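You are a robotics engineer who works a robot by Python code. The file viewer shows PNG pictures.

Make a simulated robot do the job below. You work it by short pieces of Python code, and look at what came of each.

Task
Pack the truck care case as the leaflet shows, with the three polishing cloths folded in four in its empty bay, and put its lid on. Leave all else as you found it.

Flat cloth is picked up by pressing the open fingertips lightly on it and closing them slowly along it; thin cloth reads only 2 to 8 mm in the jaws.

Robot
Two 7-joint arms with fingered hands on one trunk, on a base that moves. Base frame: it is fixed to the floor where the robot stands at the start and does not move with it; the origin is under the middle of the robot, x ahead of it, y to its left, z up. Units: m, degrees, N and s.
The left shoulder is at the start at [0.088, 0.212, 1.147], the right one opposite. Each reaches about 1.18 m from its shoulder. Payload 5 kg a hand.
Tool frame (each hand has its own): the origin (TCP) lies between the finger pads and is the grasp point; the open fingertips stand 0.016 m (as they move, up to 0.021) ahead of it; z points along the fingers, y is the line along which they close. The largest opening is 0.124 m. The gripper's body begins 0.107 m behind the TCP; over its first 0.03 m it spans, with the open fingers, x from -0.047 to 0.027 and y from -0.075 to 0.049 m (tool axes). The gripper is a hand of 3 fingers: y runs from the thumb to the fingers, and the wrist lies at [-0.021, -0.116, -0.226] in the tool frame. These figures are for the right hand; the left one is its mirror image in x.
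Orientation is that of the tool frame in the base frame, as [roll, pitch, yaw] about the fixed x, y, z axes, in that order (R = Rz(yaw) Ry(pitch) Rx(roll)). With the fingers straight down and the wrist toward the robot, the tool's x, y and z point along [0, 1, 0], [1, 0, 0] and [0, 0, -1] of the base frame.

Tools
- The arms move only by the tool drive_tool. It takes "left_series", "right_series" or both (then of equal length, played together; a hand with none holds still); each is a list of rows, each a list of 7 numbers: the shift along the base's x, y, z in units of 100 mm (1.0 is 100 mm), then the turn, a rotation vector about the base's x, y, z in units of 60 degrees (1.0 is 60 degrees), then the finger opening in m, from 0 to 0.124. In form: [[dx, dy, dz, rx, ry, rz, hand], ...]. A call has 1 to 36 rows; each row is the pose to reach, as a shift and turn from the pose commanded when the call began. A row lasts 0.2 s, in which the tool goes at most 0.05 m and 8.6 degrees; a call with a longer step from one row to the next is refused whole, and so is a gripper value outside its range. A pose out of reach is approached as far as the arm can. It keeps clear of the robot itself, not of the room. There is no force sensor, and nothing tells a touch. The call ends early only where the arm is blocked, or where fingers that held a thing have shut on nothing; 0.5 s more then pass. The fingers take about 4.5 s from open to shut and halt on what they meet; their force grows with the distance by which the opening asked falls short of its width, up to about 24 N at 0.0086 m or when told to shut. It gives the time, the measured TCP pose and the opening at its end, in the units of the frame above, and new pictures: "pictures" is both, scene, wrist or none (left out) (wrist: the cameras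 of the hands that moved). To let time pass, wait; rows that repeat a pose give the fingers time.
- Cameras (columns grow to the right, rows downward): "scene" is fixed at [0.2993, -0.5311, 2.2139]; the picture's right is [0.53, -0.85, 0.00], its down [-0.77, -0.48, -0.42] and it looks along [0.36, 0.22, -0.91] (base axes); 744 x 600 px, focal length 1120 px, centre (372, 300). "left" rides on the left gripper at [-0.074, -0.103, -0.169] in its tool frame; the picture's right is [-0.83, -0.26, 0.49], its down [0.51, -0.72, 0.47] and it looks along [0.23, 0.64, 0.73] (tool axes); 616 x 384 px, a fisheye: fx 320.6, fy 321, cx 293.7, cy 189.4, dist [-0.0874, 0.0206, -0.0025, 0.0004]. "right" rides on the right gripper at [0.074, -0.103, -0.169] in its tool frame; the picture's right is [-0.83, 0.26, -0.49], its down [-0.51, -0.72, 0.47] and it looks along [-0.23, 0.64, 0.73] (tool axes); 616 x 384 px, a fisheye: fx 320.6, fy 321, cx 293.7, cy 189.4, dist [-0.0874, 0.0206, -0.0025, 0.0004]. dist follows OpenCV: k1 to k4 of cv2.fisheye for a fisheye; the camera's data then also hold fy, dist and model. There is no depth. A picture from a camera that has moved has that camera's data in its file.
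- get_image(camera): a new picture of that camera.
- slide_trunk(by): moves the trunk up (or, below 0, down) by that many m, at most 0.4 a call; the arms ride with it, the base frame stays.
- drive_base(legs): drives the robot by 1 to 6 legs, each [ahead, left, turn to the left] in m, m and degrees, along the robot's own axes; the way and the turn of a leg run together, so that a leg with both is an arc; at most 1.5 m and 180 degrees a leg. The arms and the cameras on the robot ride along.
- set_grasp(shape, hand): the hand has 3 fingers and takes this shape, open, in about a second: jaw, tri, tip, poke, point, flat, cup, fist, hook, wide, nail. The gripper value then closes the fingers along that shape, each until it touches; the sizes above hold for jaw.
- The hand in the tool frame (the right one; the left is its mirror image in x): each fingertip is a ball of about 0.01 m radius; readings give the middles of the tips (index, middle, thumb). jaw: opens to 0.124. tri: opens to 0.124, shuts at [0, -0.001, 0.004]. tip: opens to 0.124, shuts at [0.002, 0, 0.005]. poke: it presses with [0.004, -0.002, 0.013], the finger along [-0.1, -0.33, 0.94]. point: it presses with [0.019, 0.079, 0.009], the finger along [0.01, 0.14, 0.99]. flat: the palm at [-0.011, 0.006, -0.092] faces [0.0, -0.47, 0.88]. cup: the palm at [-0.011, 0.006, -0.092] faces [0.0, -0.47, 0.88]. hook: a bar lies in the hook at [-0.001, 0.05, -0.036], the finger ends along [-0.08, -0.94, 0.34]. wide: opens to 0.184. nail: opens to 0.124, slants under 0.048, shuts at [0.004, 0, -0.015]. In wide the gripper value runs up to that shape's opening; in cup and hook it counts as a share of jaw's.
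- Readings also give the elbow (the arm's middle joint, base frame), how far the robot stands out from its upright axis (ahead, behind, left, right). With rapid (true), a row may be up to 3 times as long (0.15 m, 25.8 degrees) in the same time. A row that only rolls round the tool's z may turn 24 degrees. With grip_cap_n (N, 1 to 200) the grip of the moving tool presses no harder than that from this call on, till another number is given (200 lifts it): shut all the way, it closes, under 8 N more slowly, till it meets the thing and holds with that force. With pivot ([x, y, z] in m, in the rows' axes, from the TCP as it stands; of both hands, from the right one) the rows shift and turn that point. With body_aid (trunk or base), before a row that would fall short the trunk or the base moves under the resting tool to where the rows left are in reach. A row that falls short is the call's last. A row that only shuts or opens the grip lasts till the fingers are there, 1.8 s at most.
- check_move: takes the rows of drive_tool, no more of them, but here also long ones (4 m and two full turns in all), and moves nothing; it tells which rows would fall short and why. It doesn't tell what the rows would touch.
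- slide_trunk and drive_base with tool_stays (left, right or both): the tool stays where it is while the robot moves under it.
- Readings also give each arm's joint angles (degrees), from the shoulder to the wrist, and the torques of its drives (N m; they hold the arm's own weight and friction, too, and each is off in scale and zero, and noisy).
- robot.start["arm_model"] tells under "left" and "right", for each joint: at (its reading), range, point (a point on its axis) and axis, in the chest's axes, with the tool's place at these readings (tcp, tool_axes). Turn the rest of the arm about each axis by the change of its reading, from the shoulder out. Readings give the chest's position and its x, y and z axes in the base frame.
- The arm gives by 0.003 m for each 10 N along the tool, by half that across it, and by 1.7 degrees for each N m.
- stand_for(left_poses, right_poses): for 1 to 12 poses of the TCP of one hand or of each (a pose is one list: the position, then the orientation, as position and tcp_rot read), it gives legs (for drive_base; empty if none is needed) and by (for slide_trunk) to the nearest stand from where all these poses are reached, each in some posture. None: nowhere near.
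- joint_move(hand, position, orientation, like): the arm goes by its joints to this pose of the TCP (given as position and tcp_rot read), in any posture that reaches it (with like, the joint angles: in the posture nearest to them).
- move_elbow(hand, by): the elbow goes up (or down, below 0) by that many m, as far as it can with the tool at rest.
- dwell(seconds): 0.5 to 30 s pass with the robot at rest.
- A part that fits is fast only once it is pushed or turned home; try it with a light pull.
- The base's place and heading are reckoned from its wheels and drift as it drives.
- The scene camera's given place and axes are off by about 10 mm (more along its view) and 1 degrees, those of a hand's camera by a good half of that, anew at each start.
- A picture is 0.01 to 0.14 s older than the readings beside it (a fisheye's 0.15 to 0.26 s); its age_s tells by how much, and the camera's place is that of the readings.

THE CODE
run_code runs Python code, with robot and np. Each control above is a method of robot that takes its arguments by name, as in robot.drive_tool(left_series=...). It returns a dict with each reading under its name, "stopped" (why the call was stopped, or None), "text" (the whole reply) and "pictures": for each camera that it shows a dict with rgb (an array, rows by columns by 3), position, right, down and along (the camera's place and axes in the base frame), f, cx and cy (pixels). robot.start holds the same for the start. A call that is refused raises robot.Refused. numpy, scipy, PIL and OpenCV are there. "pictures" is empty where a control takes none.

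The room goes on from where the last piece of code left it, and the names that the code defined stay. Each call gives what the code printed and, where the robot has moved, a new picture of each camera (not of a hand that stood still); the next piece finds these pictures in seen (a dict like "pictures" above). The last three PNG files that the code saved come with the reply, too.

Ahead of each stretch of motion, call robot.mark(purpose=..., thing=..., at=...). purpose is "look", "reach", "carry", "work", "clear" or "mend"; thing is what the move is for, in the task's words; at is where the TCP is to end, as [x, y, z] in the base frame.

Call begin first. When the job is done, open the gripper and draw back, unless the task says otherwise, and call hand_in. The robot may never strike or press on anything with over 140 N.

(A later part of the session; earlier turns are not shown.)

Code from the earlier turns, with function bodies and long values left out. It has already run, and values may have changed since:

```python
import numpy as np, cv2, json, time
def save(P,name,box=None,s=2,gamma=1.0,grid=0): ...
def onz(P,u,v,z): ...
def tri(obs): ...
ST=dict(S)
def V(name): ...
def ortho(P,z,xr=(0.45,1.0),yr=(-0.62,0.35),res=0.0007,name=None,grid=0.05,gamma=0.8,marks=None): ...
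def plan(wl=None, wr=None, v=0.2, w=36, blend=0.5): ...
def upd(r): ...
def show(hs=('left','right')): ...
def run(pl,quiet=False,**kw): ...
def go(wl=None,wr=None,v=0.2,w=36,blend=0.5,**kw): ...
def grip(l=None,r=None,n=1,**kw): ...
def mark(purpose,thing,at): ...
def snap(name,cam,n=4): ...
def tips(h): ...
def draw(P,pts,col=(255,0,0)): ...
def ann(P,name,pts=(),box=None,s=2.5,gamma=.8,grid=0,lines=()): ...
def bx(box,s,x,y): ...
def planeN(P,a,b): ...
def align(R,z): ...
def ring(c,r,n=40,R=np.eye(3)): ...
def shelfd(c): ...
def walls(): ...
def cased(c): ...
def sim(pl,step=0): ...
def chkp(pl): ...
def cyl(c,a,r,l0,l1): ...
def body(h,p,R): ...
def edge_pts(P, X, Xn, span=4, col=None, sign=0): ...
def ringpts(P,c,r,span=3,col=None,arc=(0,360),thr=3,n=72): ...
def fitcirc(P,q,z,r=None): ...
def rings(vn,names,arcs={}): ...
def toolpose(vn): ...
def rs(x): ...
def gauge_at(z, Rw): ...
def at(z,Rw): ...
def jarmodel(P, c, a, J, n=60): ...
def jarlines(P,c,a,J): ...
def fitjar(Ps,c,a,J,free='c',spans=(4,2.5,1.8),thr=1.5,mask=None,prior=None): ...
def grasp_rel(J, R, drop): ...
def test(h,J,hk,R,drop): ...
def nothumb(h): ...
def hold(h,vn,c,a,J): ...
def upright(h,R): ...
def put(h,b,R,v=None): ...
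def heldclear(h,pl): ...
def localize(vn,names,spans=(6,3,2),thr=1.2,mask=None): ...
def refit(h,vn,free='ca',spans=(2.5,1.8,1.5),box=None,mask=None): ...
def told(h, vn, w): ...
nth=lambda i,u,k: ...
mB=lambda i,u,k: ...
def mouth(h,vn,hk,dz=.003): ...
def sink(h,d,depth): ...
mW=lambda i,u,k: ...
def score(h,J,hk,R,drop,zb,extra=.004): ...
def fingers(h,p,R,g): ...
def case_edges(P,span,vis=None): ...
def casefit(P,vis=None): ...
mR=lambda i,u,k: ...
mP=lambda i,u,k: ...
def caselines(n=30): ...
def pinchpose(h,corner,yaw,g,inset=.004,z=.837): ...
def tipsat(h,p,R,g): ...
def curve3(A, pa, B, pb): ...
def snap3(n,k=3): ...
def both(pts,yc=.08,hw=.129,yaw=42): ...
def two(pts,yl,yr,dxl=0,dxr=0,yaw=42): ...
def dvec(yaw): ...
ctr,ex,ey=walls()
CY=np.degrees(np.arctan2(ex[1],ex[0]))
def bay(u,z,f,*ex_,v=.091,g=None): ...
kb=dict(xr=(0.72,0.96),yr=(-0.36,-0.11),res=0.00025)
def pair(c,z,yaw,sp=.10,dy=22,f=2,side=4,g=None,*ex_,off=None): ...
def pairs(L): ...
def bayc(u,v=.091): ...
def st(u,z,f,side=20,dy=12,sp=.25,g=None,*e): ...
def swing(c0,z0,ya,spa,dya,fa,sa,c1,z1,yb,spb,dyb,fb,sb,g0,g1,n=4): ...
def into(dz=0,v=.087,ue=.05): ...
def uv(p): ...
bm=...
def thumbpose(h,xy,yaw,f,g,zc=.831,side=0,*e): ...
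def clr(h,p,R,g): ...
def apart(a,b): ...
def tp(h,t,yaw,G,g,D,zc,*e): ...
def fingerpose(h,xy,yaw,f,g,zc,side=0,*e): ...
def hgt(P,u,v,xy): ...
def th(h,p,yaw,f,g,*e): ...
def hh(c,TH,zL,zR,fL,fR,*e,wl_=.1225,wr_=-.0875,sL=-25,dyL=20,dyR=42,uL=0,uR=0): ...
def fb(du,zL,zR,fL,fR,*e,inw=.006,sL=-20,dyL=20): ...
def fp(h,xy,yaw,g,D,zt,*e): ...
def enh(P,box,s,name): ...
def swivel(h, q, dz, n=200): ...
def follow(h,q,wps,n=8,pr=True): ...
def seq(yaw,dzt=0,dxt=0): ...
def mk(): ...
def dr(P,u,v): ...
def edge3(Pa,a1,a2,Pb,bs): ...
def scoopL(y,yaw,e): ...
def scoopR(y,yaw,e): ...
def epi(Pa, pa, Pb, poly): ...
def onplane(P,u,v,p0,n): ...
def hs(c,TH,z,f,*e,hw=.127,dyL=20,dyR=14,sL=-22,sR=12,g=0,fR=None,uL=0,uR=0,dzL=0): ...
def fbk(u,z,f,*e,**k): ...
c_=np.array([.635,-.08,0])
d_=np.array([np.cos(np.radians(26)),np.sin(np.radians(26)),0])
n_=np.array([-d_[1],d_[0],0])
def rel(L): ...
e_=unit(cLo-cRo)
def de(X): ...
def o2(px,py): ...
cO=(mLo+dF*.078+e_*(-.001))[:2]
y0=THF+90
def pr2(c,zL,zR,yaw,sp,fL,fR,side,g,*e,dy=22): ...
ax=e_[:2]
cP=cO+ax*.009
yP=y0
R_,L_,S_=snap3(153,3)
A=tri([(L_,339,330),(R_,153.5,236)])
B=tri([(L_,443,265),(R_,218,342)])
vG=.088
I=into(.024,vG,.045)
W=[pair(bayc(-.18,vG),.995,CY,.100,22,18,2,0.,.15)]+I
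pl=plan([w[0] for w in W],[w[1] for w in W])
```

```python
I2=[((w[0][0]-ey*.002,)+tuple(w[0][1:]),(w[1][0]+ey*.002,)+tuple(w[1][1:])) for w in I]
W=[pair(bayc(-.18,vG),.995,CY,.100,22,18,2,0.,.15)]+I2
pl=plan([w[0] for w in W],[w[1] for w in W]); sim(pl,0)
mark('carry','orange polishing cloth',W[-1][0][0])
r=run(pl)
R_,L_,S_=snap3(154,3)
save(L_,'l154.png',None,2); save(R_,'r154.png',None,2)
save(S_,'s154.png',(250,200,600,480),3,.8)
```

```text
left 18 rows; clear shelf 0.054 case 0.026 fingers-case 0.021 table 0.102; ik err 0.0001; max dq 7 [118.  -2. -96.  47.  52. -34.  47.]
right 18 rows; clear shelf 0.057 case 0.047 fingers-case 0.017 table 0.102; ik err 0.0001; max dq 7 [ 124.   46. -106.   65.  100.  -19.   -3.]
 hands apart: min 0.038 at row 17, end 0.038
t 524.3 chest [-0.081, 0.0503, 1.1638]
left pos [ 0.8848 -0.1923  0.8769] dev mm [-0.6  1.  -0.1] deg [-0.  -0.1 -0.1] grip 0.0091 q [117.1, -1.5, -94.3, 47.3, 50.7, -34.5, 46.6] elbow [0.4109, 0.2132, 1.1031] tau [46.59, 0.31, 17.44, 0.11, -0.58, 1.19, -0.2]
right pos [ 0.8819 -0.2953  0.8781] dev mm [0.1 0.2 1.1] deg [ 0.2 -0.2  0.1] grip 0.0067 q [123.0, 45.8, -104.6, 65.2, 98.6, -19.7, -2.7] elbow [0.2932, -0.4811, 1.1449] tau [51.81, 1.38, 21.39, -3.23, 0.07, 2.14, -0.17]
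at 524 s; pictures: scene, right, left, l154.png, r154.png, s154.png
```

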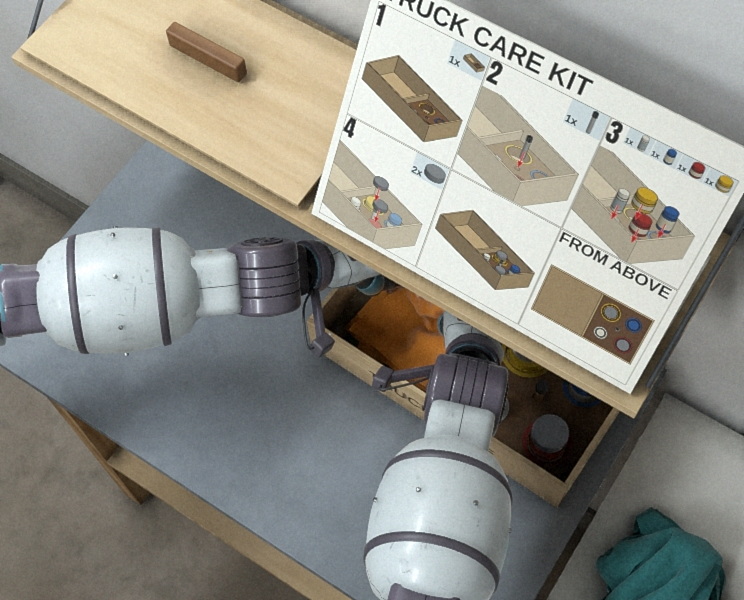

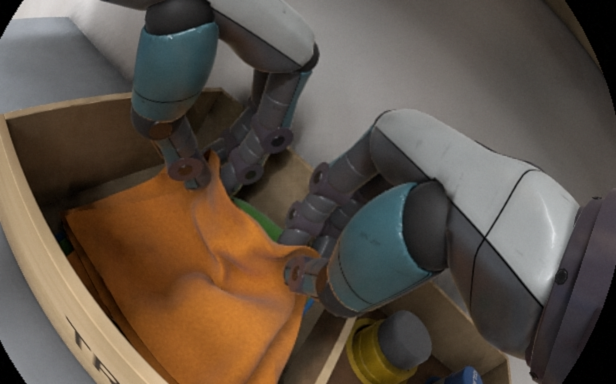

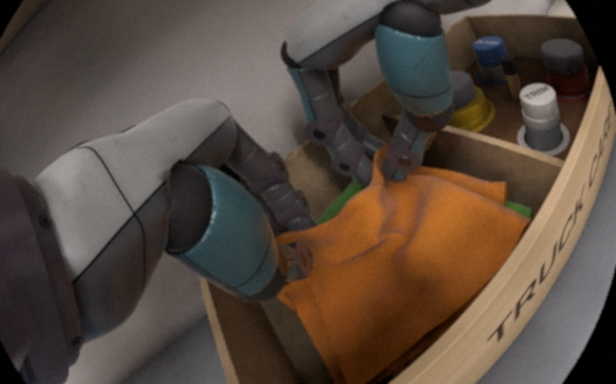

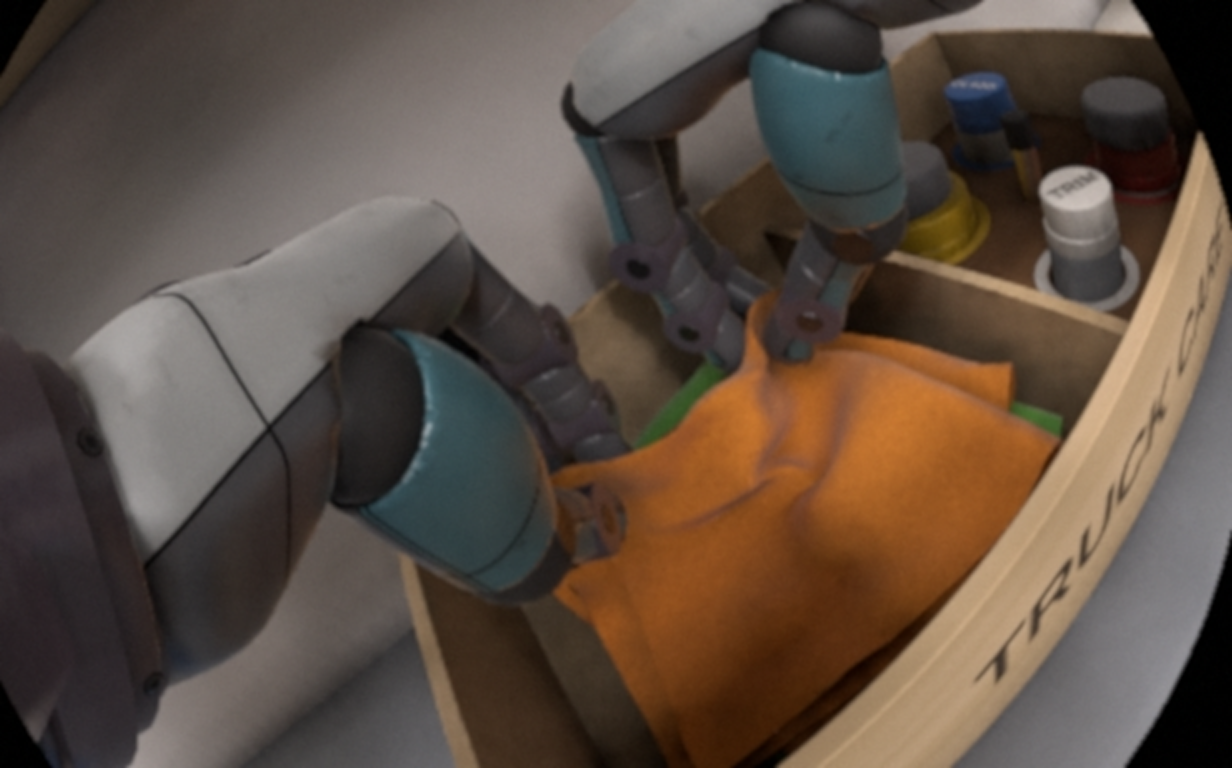

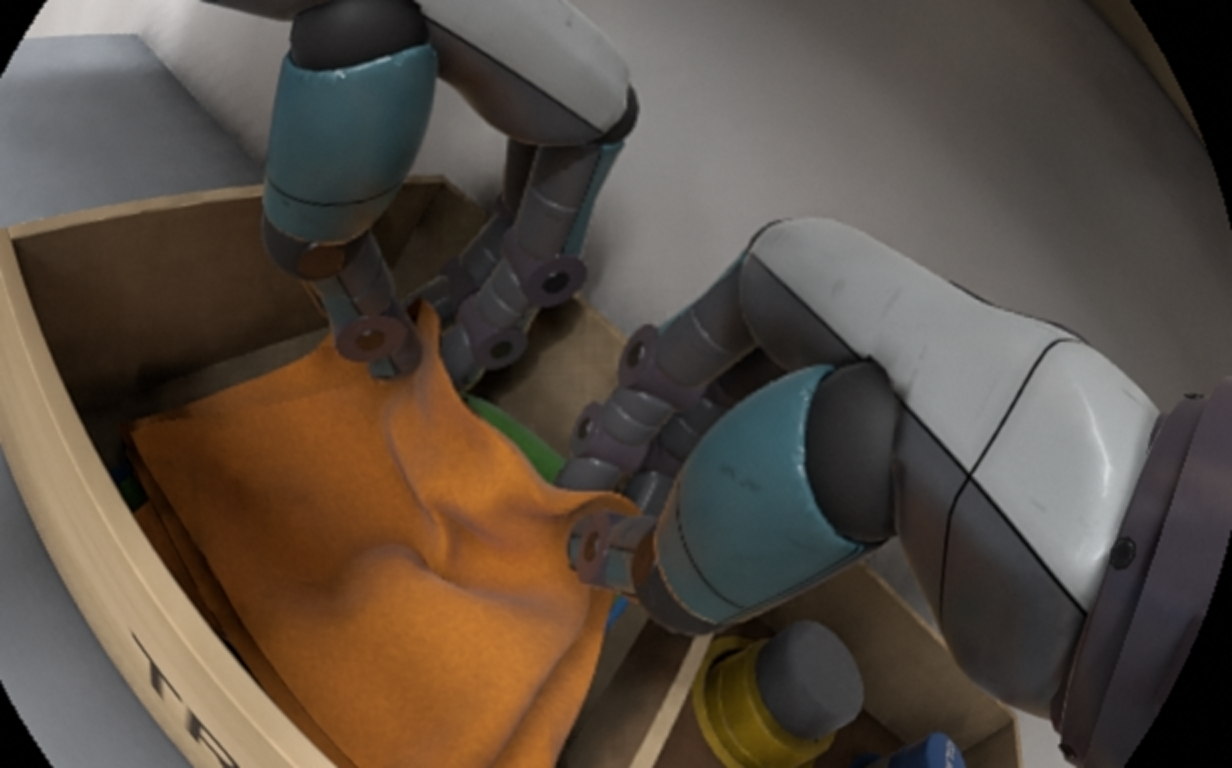

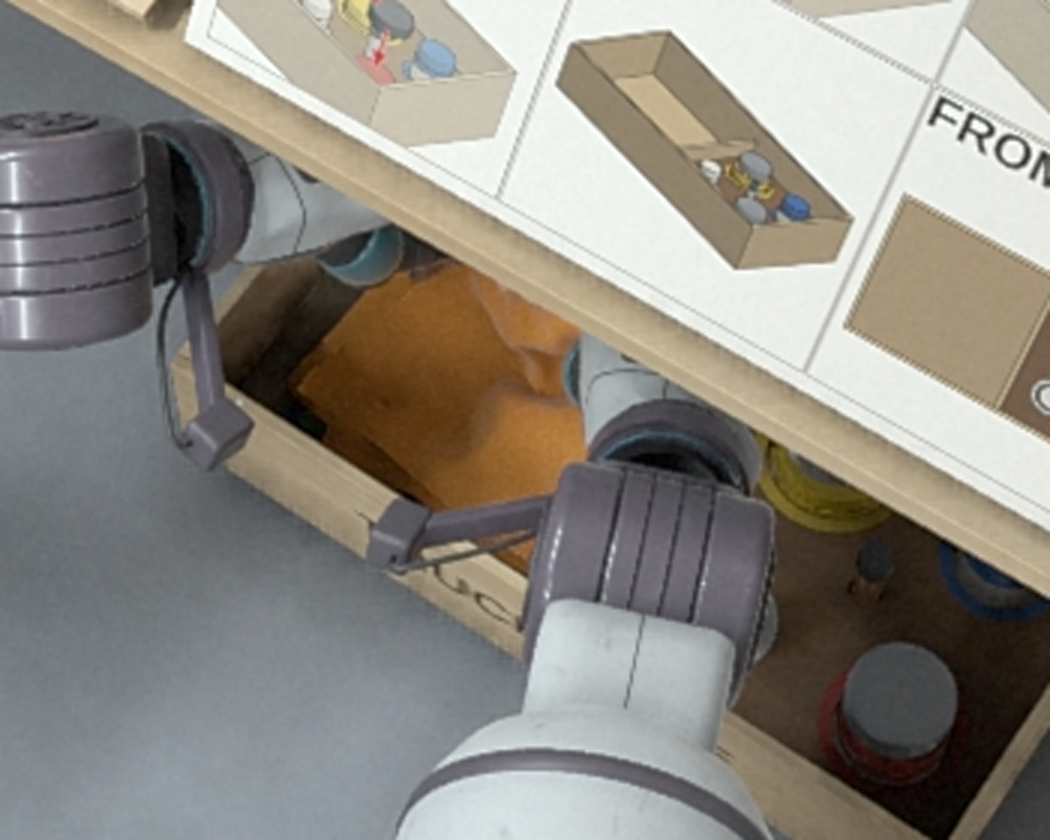

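```python
for n,o in [('UL',[(R_,66.5,216),(S_,347.7,328.3)]),('LL',[(R_,67.5,255),(S_,357.3,346.7)])]:
    X,res=tri(o); print(n,np.round(uv(X),3),np.round(res,1))
for z in (.85,.86): print(z,'LR',np.round(uv(onz(L_,506,182.5,z)),3),'UR',np.round(uv(onz(L_,529,218.5,z)),3))
save(R_,'r154z.png',(40,140,340,384),4,.6,20)
save(L_,'l154z.png',(260,140,560,384),4,.6,20)
```

```text
UL [-0.05   0.164  0.844] [[-0.2  0.1]
 [ 0.1 -0.1]]
LL [-0.068  0.136  0.851] [[ 0. -0.]
 [-0.  0.]]
0.85 LR [-0.03   0.002  0.85 ] UR [-0.062  0.022  0.85 ]
0.86 LR [-0.036  0.01   0.86 ] UR [-0.066  0.029  0.86 ]
at 524 s; pictures: r154z.png, l154z.png
```

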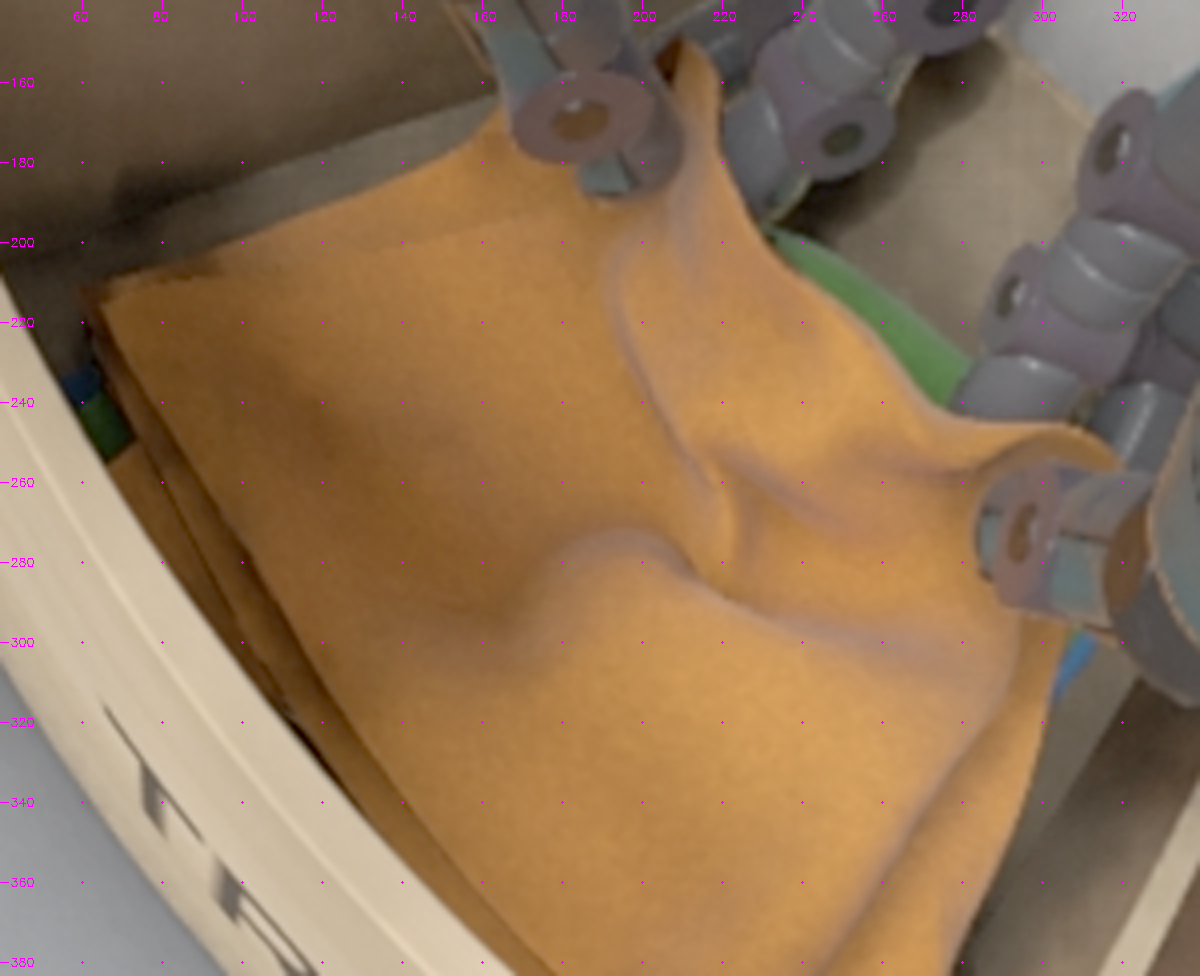

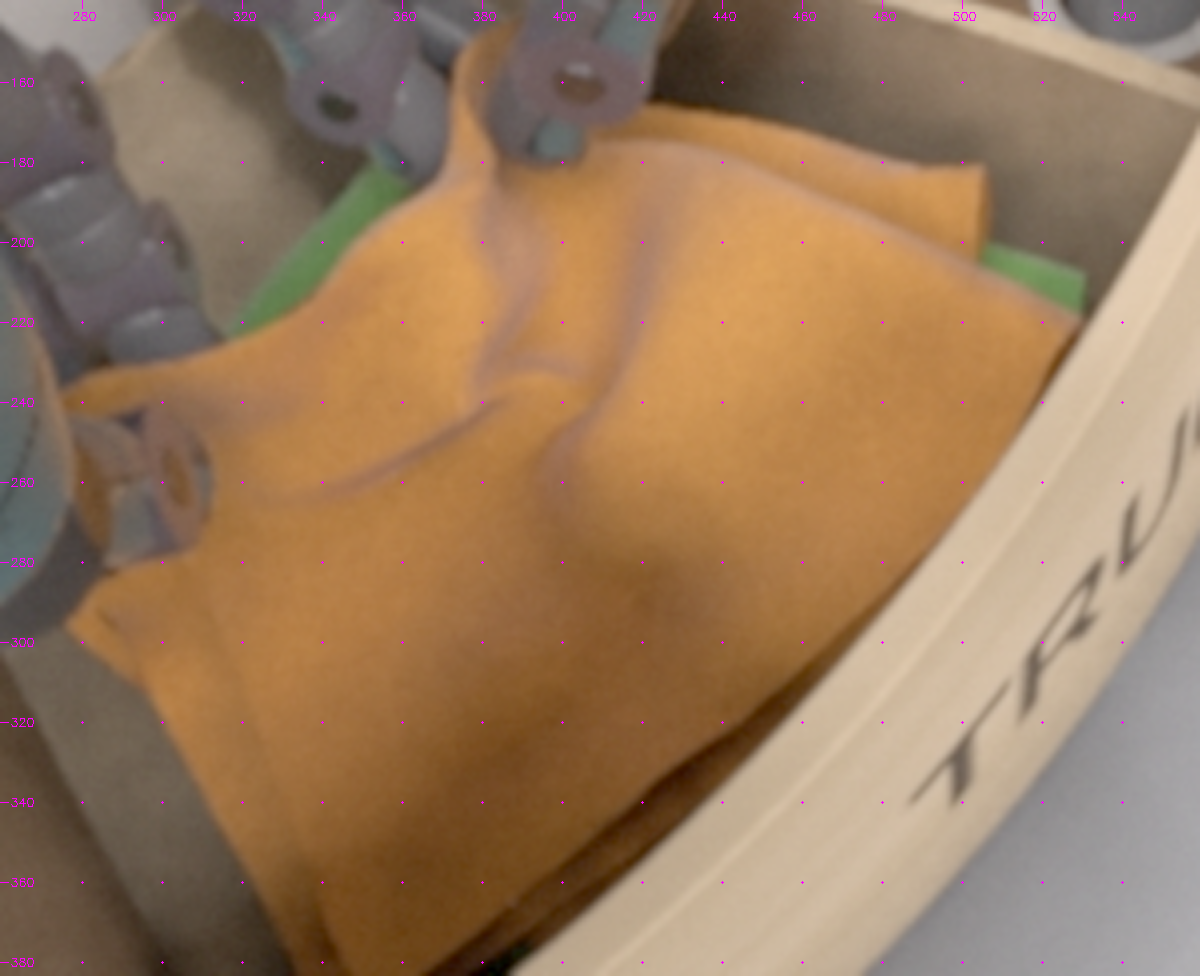

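```python
save(V('r153'),'r153z.png',(135,125,335,355),5,.6,20)
save(V('l153'),'l153z.png',(265,125,465,345),5,.6,20)
save(V('r152'),'r152z.png',(40,80,360,384),4,.6,20)
```

```text
at 524 s; pictures: r153z.png, l153z.png, r152z.png
```

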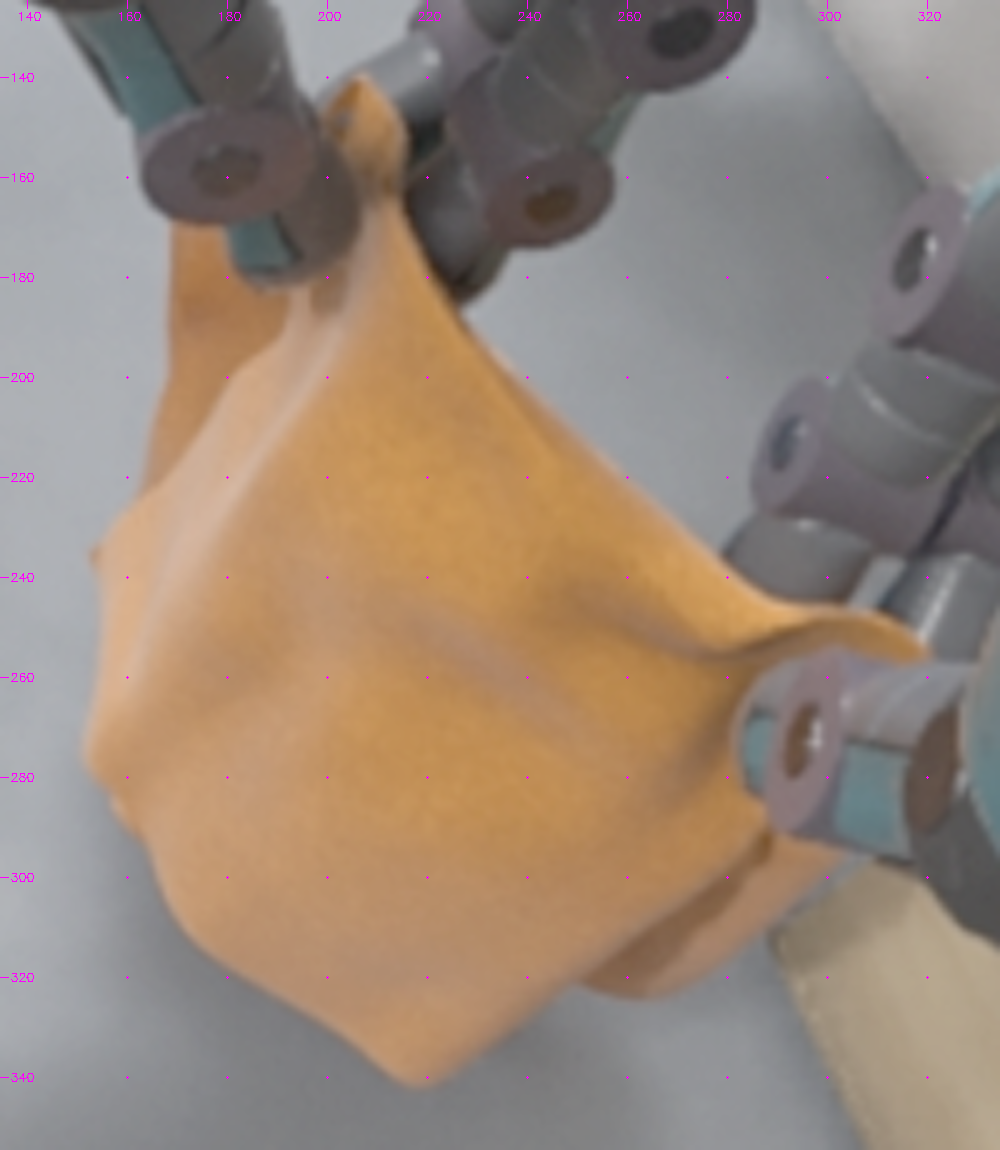

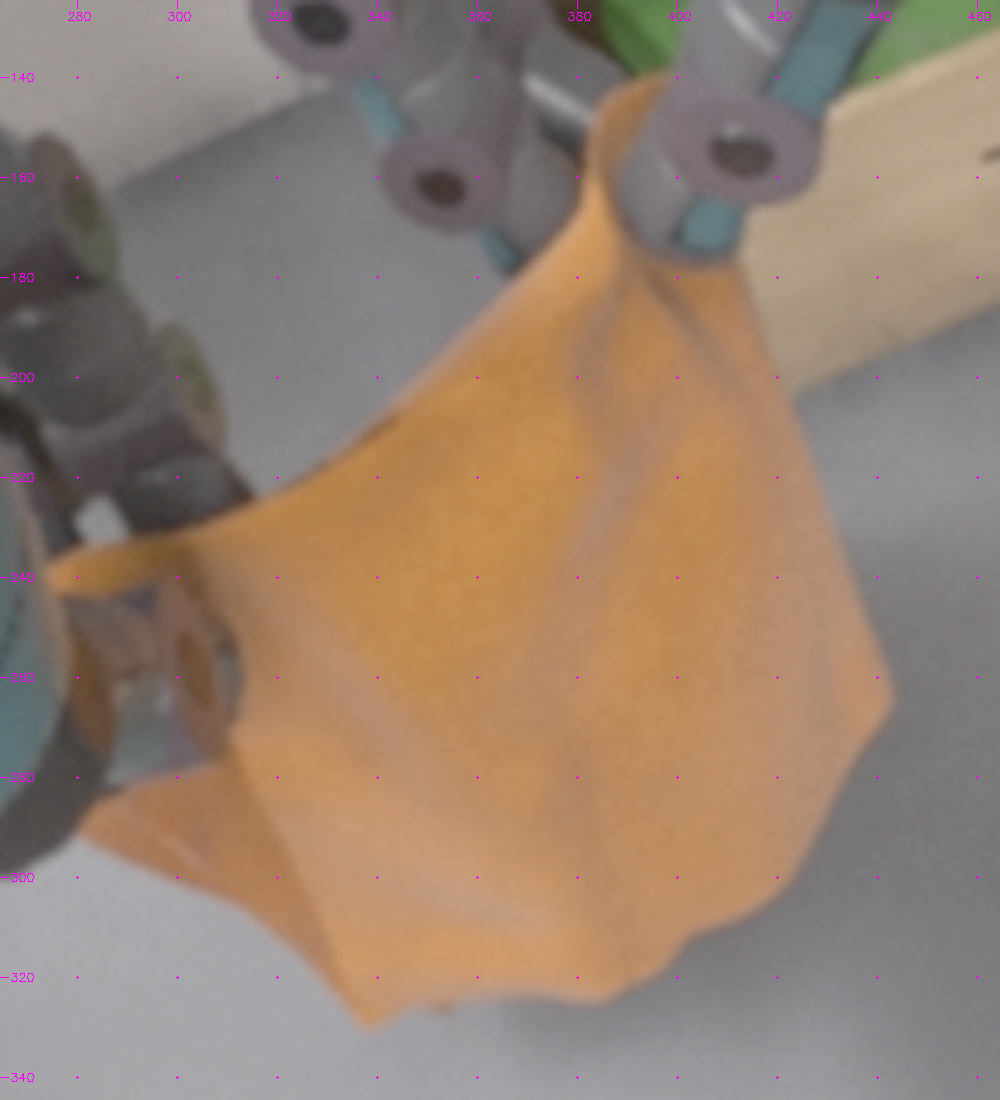

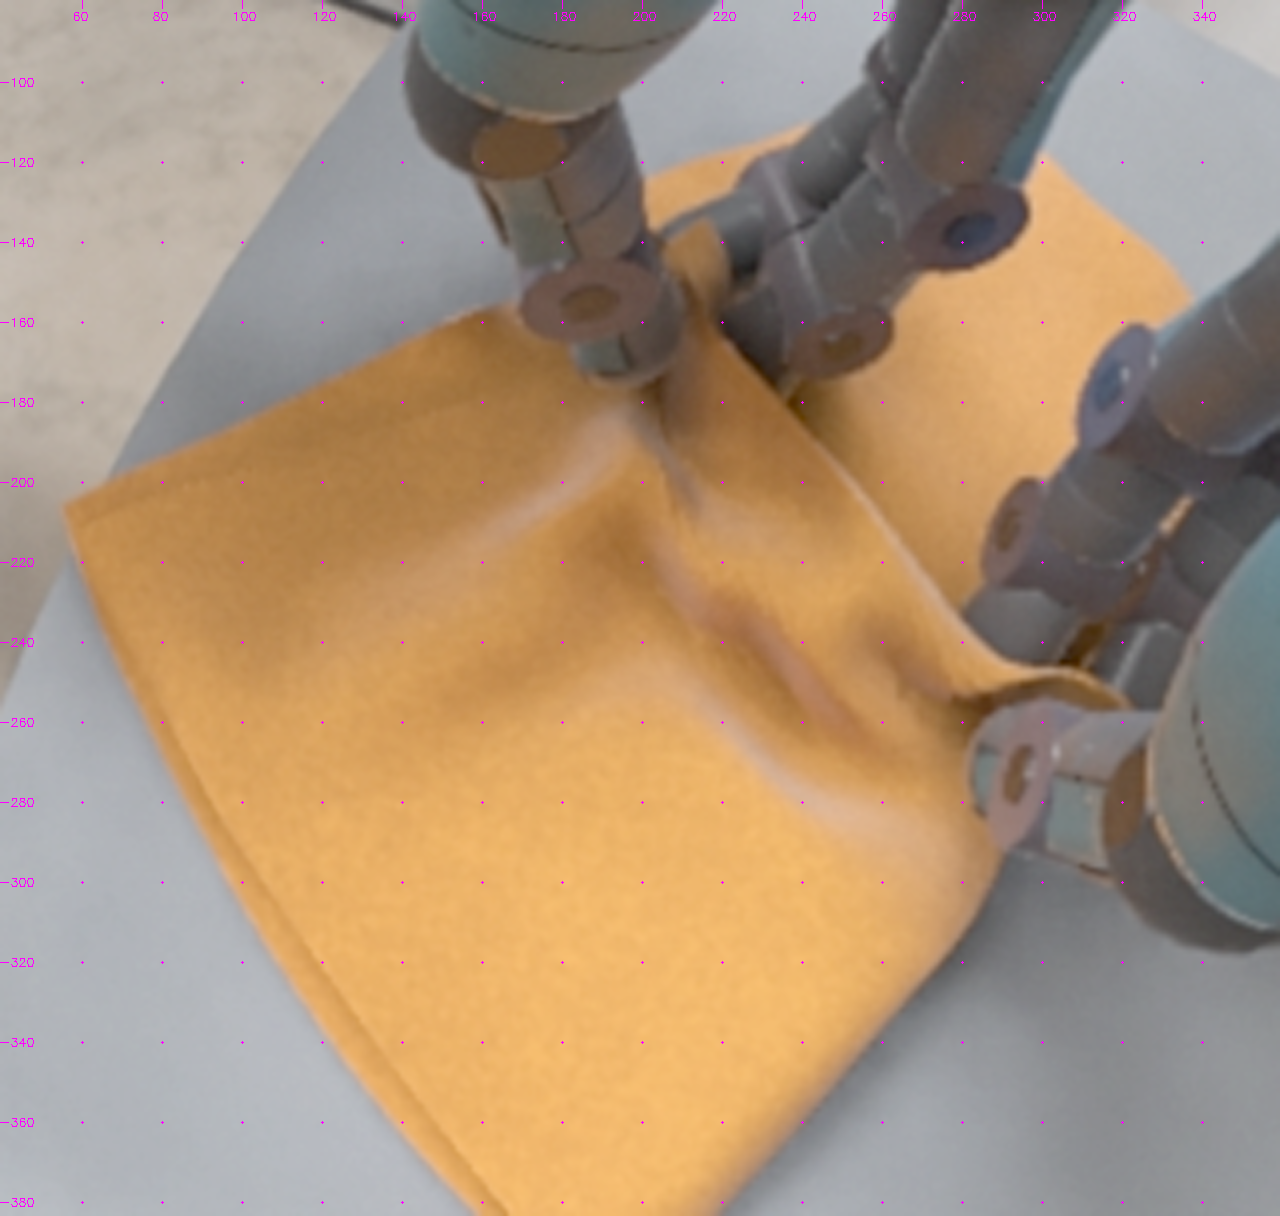

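```python
wl,wr=rel([(0.002,-.001,.022,.05,.9),(.006,.018,.022,.05),(-.002,.040,.024,.08),(-.075,.082,.03,.14),(-.147,.11,.04,.16)])
pl=plan(wl,wr); sim(pl,0)
mark('clear','orange polishing cloth',wl[-1][0])
r=run(pl)
R_,L_,S_=snap3(155,3)
save(L_,'l155.png',None,2); save(R_,'r155.png',None,2)
ortho(S_,.855,name='b155.png',marks=bm,**kb)
```

```text
left 16 rows; clear shelf 0.023 case 0.026 fingers-case 0.008 table 0.102; ik err 0.0001; max dq 7 [125.  11. -93.  84.  43. -55.  65.]
right 16 rows; clear shelf 0.026 case 0.046 fingers-case 0.007 table 0.102; ik err 0.0001; max dq 6 [ 140.   63. -112.   97.   74.  -28.   27.]
 hands apart: min 0.030 at row 15, end 0.030
t 528.6 chest [-0.0806, 0.0502, 1.1635]
left pos [ 0.7393 -0.1858  0.9869] dev mm [ 0.7  0.8 -0.2] deg [-0.1 -0.2  0. ] grip 0.0385 q [126.1, 11.5, -93.7, 84.1, 43.0, -53.9, 66.5] elbow [0.4119, 0.322, 1.1781] tau [44.08, -0.29, 24.02, -1.08, -1.15, 0.91, -0.22]
right pos [ 0.7352 -0.2888  0.9873] dev mm [0.2 0.  0.2] deg [-0.1  0.1  0.1] grip 0.0388 q [139.0, 62.9, -110.7, 96.7, 74.4, -28.6, 26.6] elbow [0.176, -0.5721, 1.2098] tau [39.92, -6.67, 24.57, -3.0, -0.18, 1.85, -0.23]
at 529 s; pictures: scene, right, left, l155.png, r155.png, b155.png
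```

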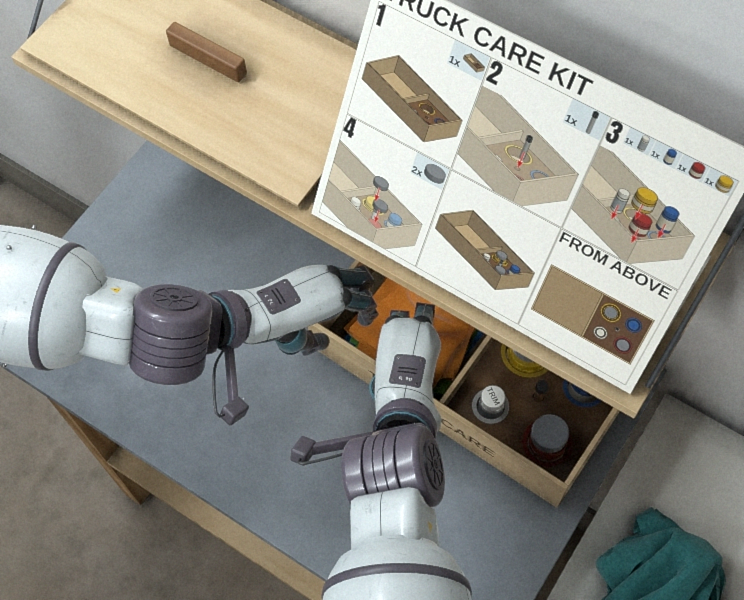

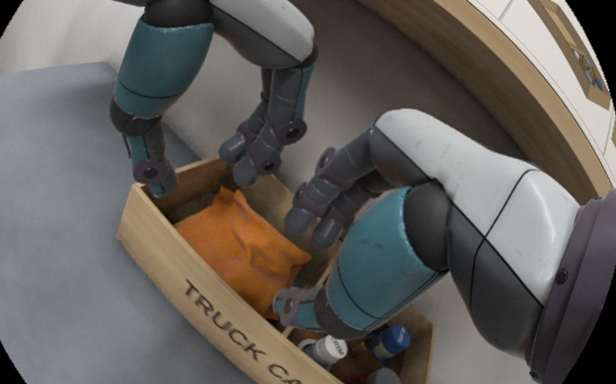

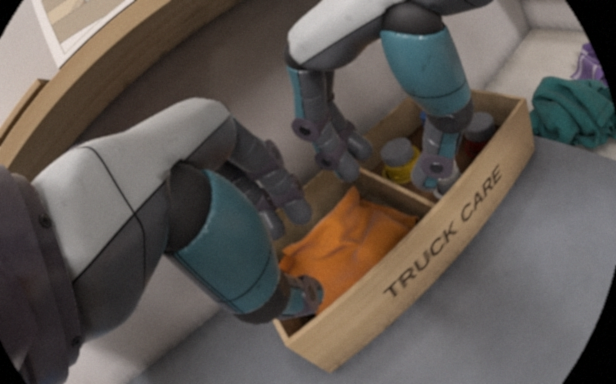

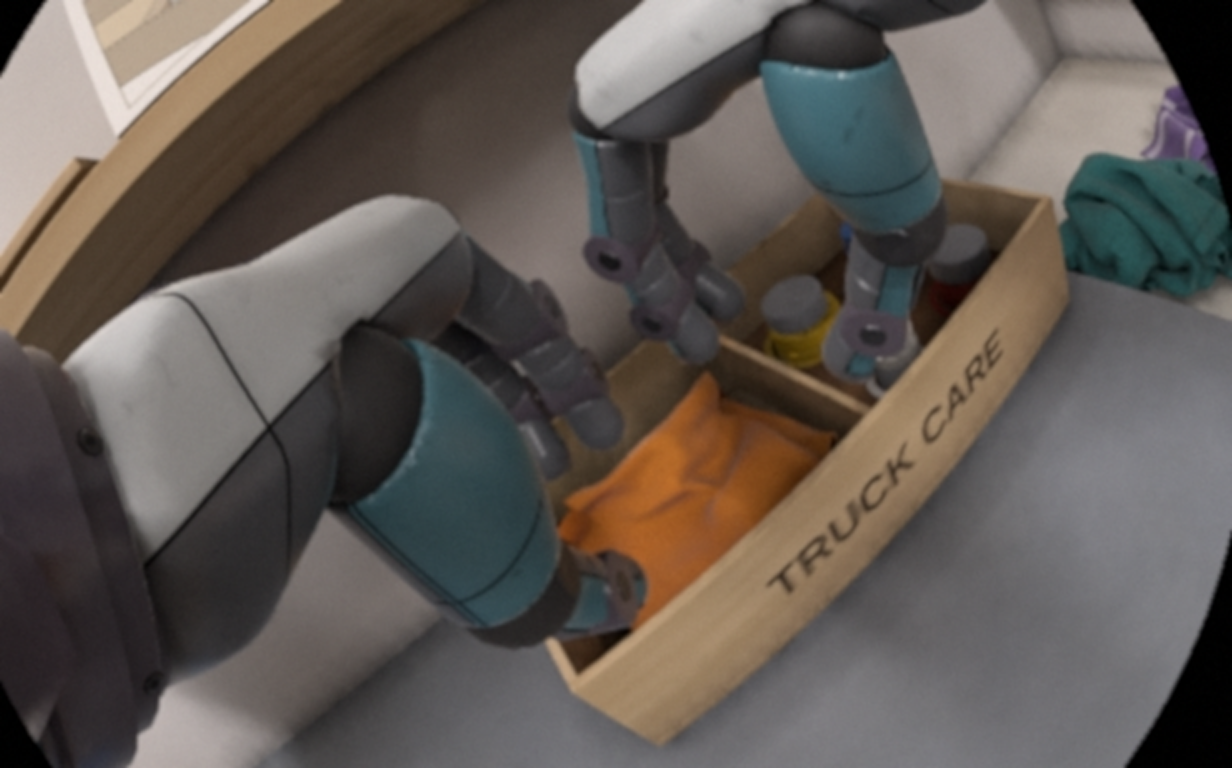

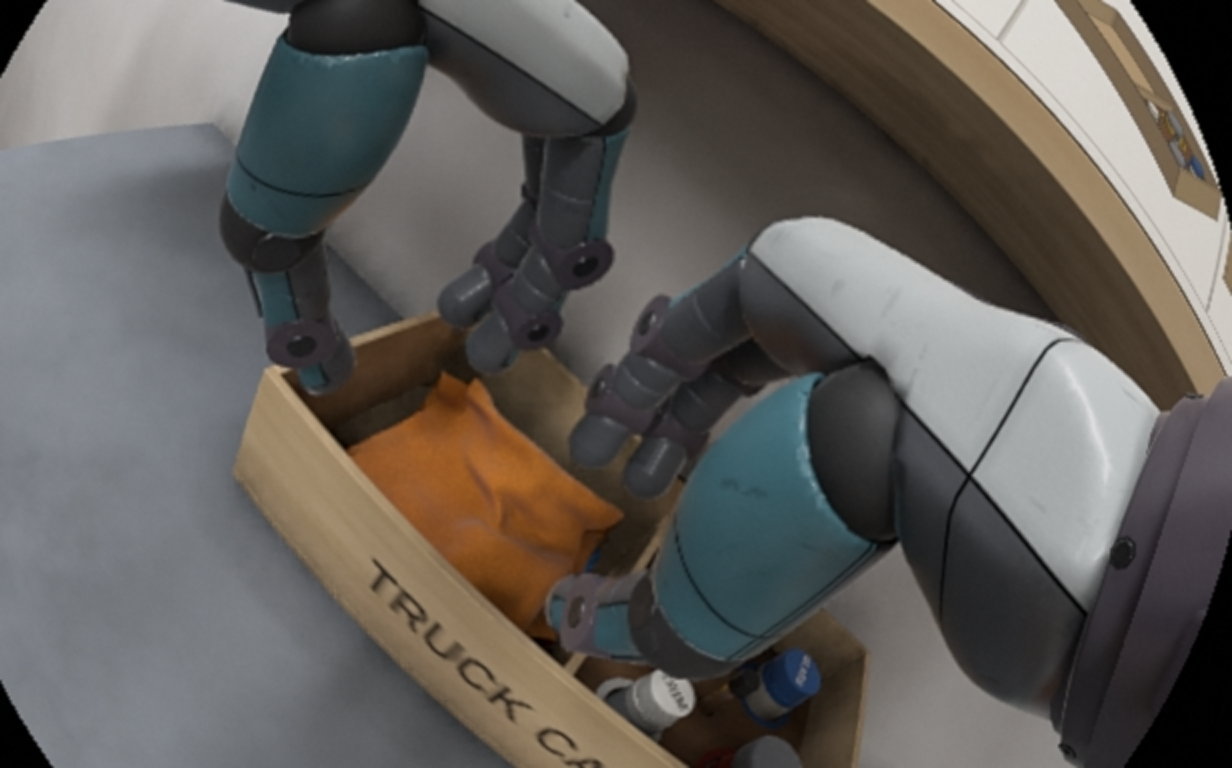

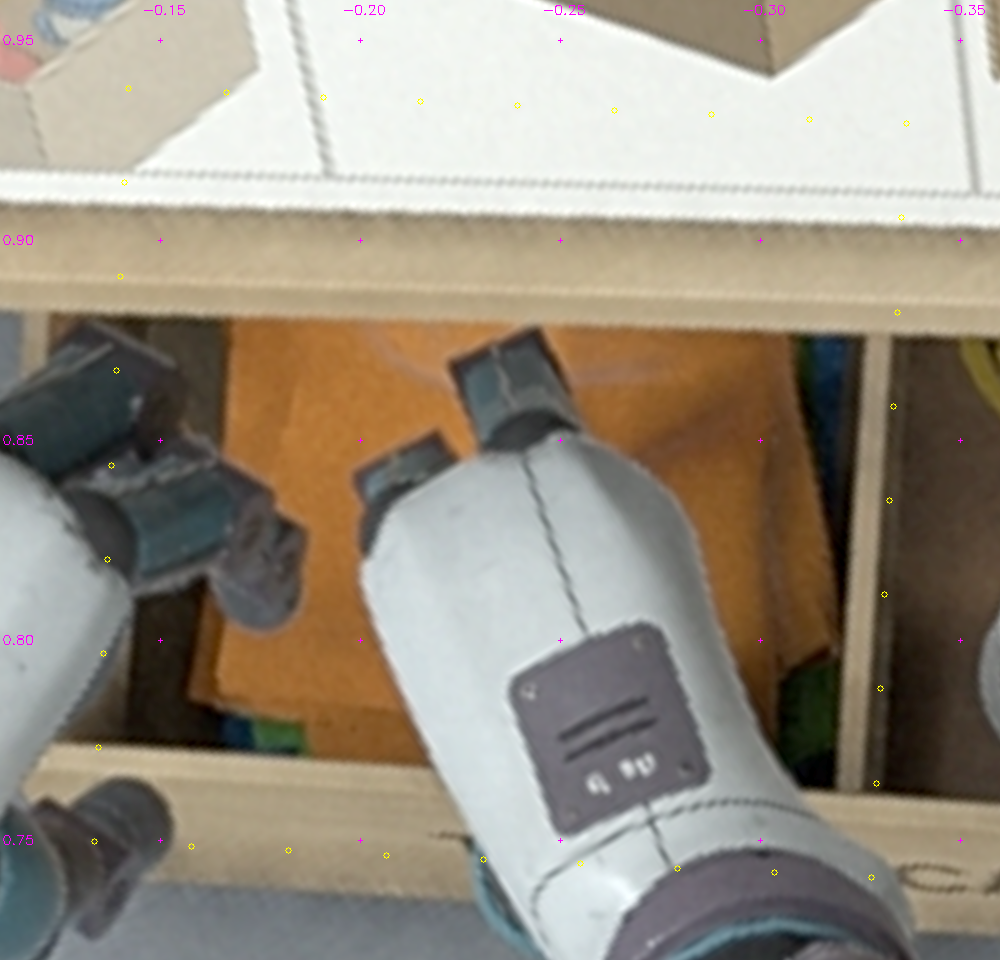

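```python
for a,b in [((354,187),(311,257.5)),((284,249),(238,190)),((279,264),(222,186.5)),((343,245),(245,249))]:
    X,res=tri([(L_,*a),(R_,*b)]); print(np.round(uv(X),3),np.round(res,1).tolist())
save(S_,'s155.png',(0,0,340,230),4,1.0,20)
save(V('r147'),'r147z.png',(280,0,540,150),5,.8,10)
save(V('l147'),'l147z.png',(90,0,370,100),5,.8,10)
```

```text
[0.081 0.019 0.867] [[0.2, 0.2], [0.2, -0.3]]
[0.054 0.147 0.886] [[0.5, 0.6], [0.5, -0.6]]
[0.043 0.164 0.882] [[0.8, 0.9], [0.8, -0.9]]
[0.023 0.089 0.851] [[1.1, 1.1], [1.0, -1.2]]
at 529 s; pictures: s155.png, r147z.png, l147z.png
```

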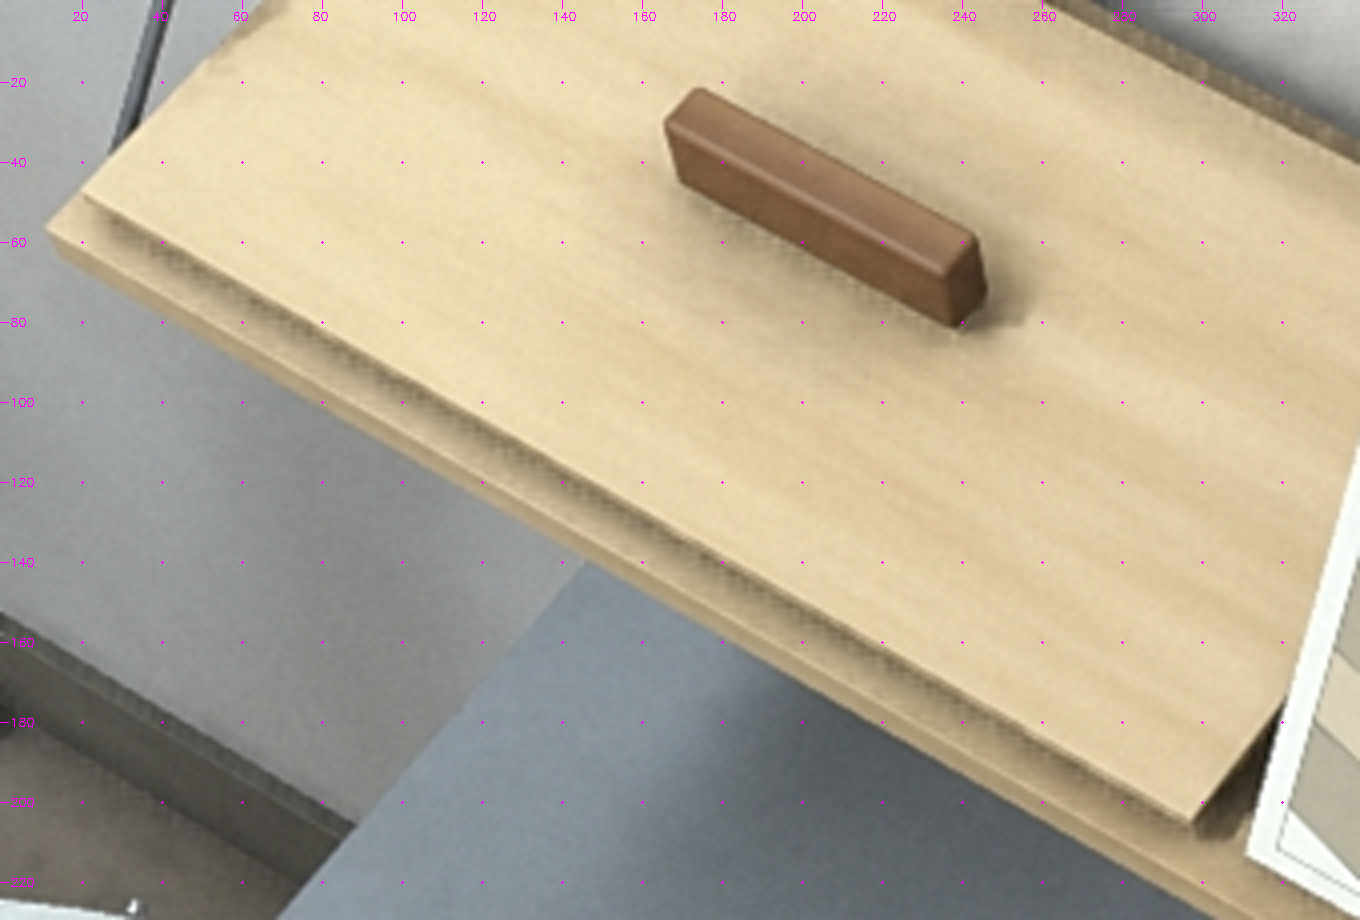

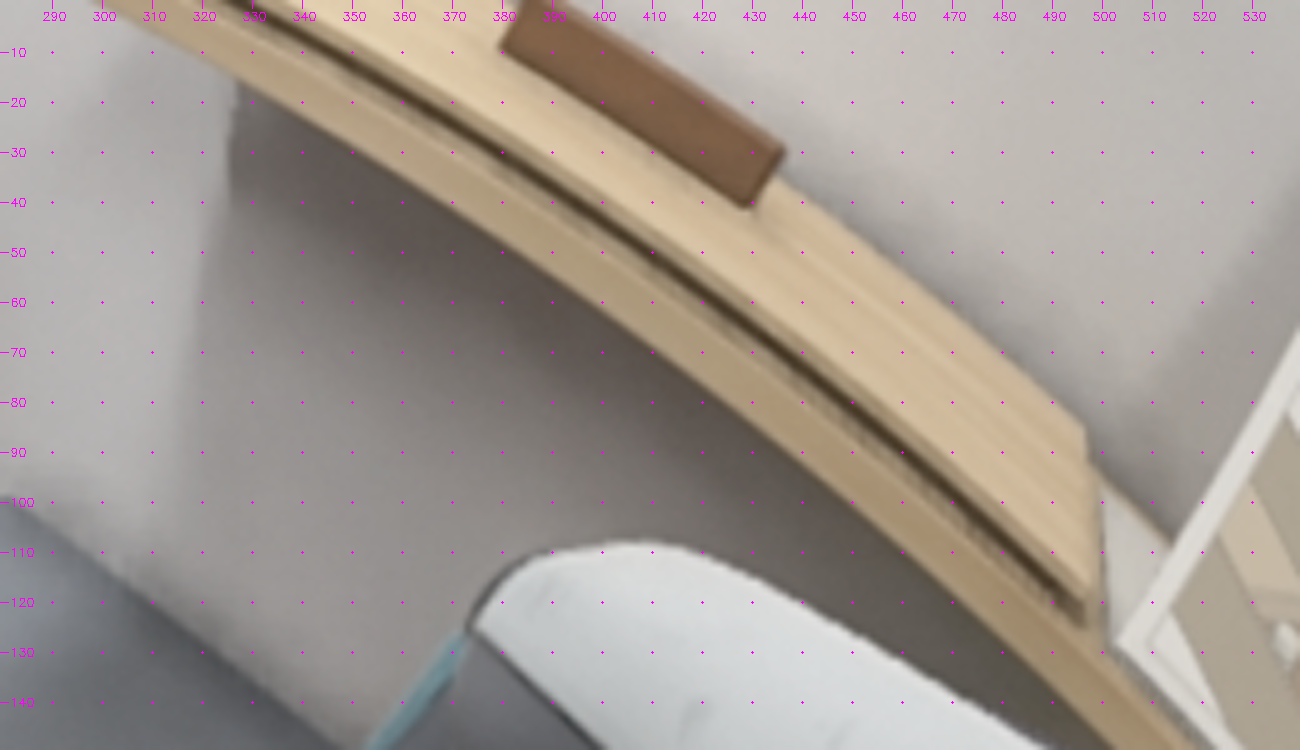

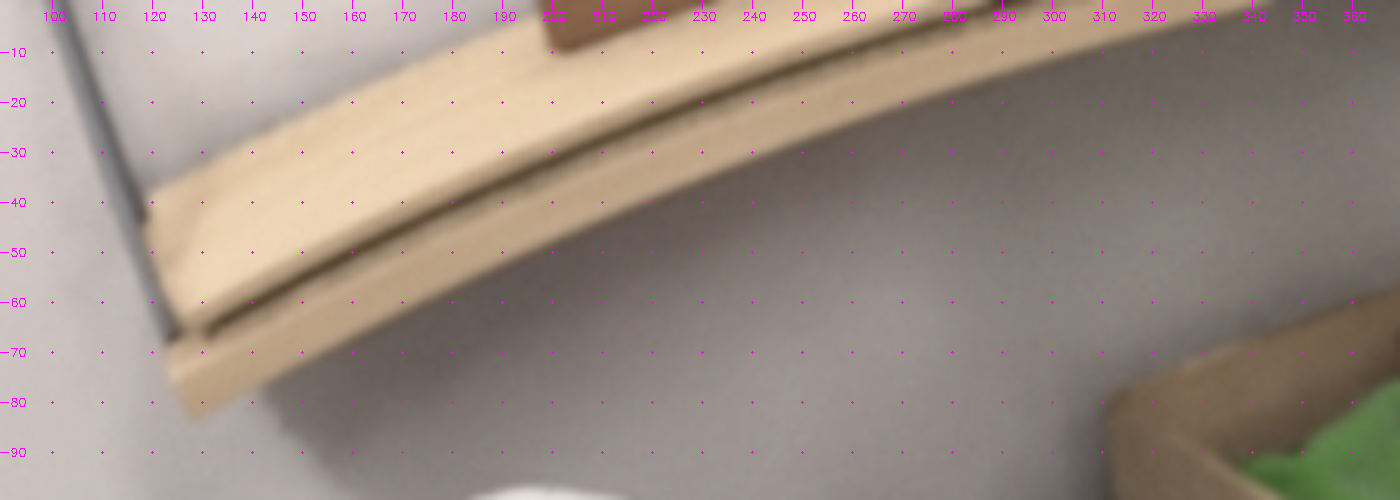

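```python
save(L_,'l155z.png',(265,165,435,325),7,.65,10)
save(R_,'r155z.png',(160,165,330,325),7,.65,10)
```

```text
at 529 s; pictures: l155z.png, r155z.png
```

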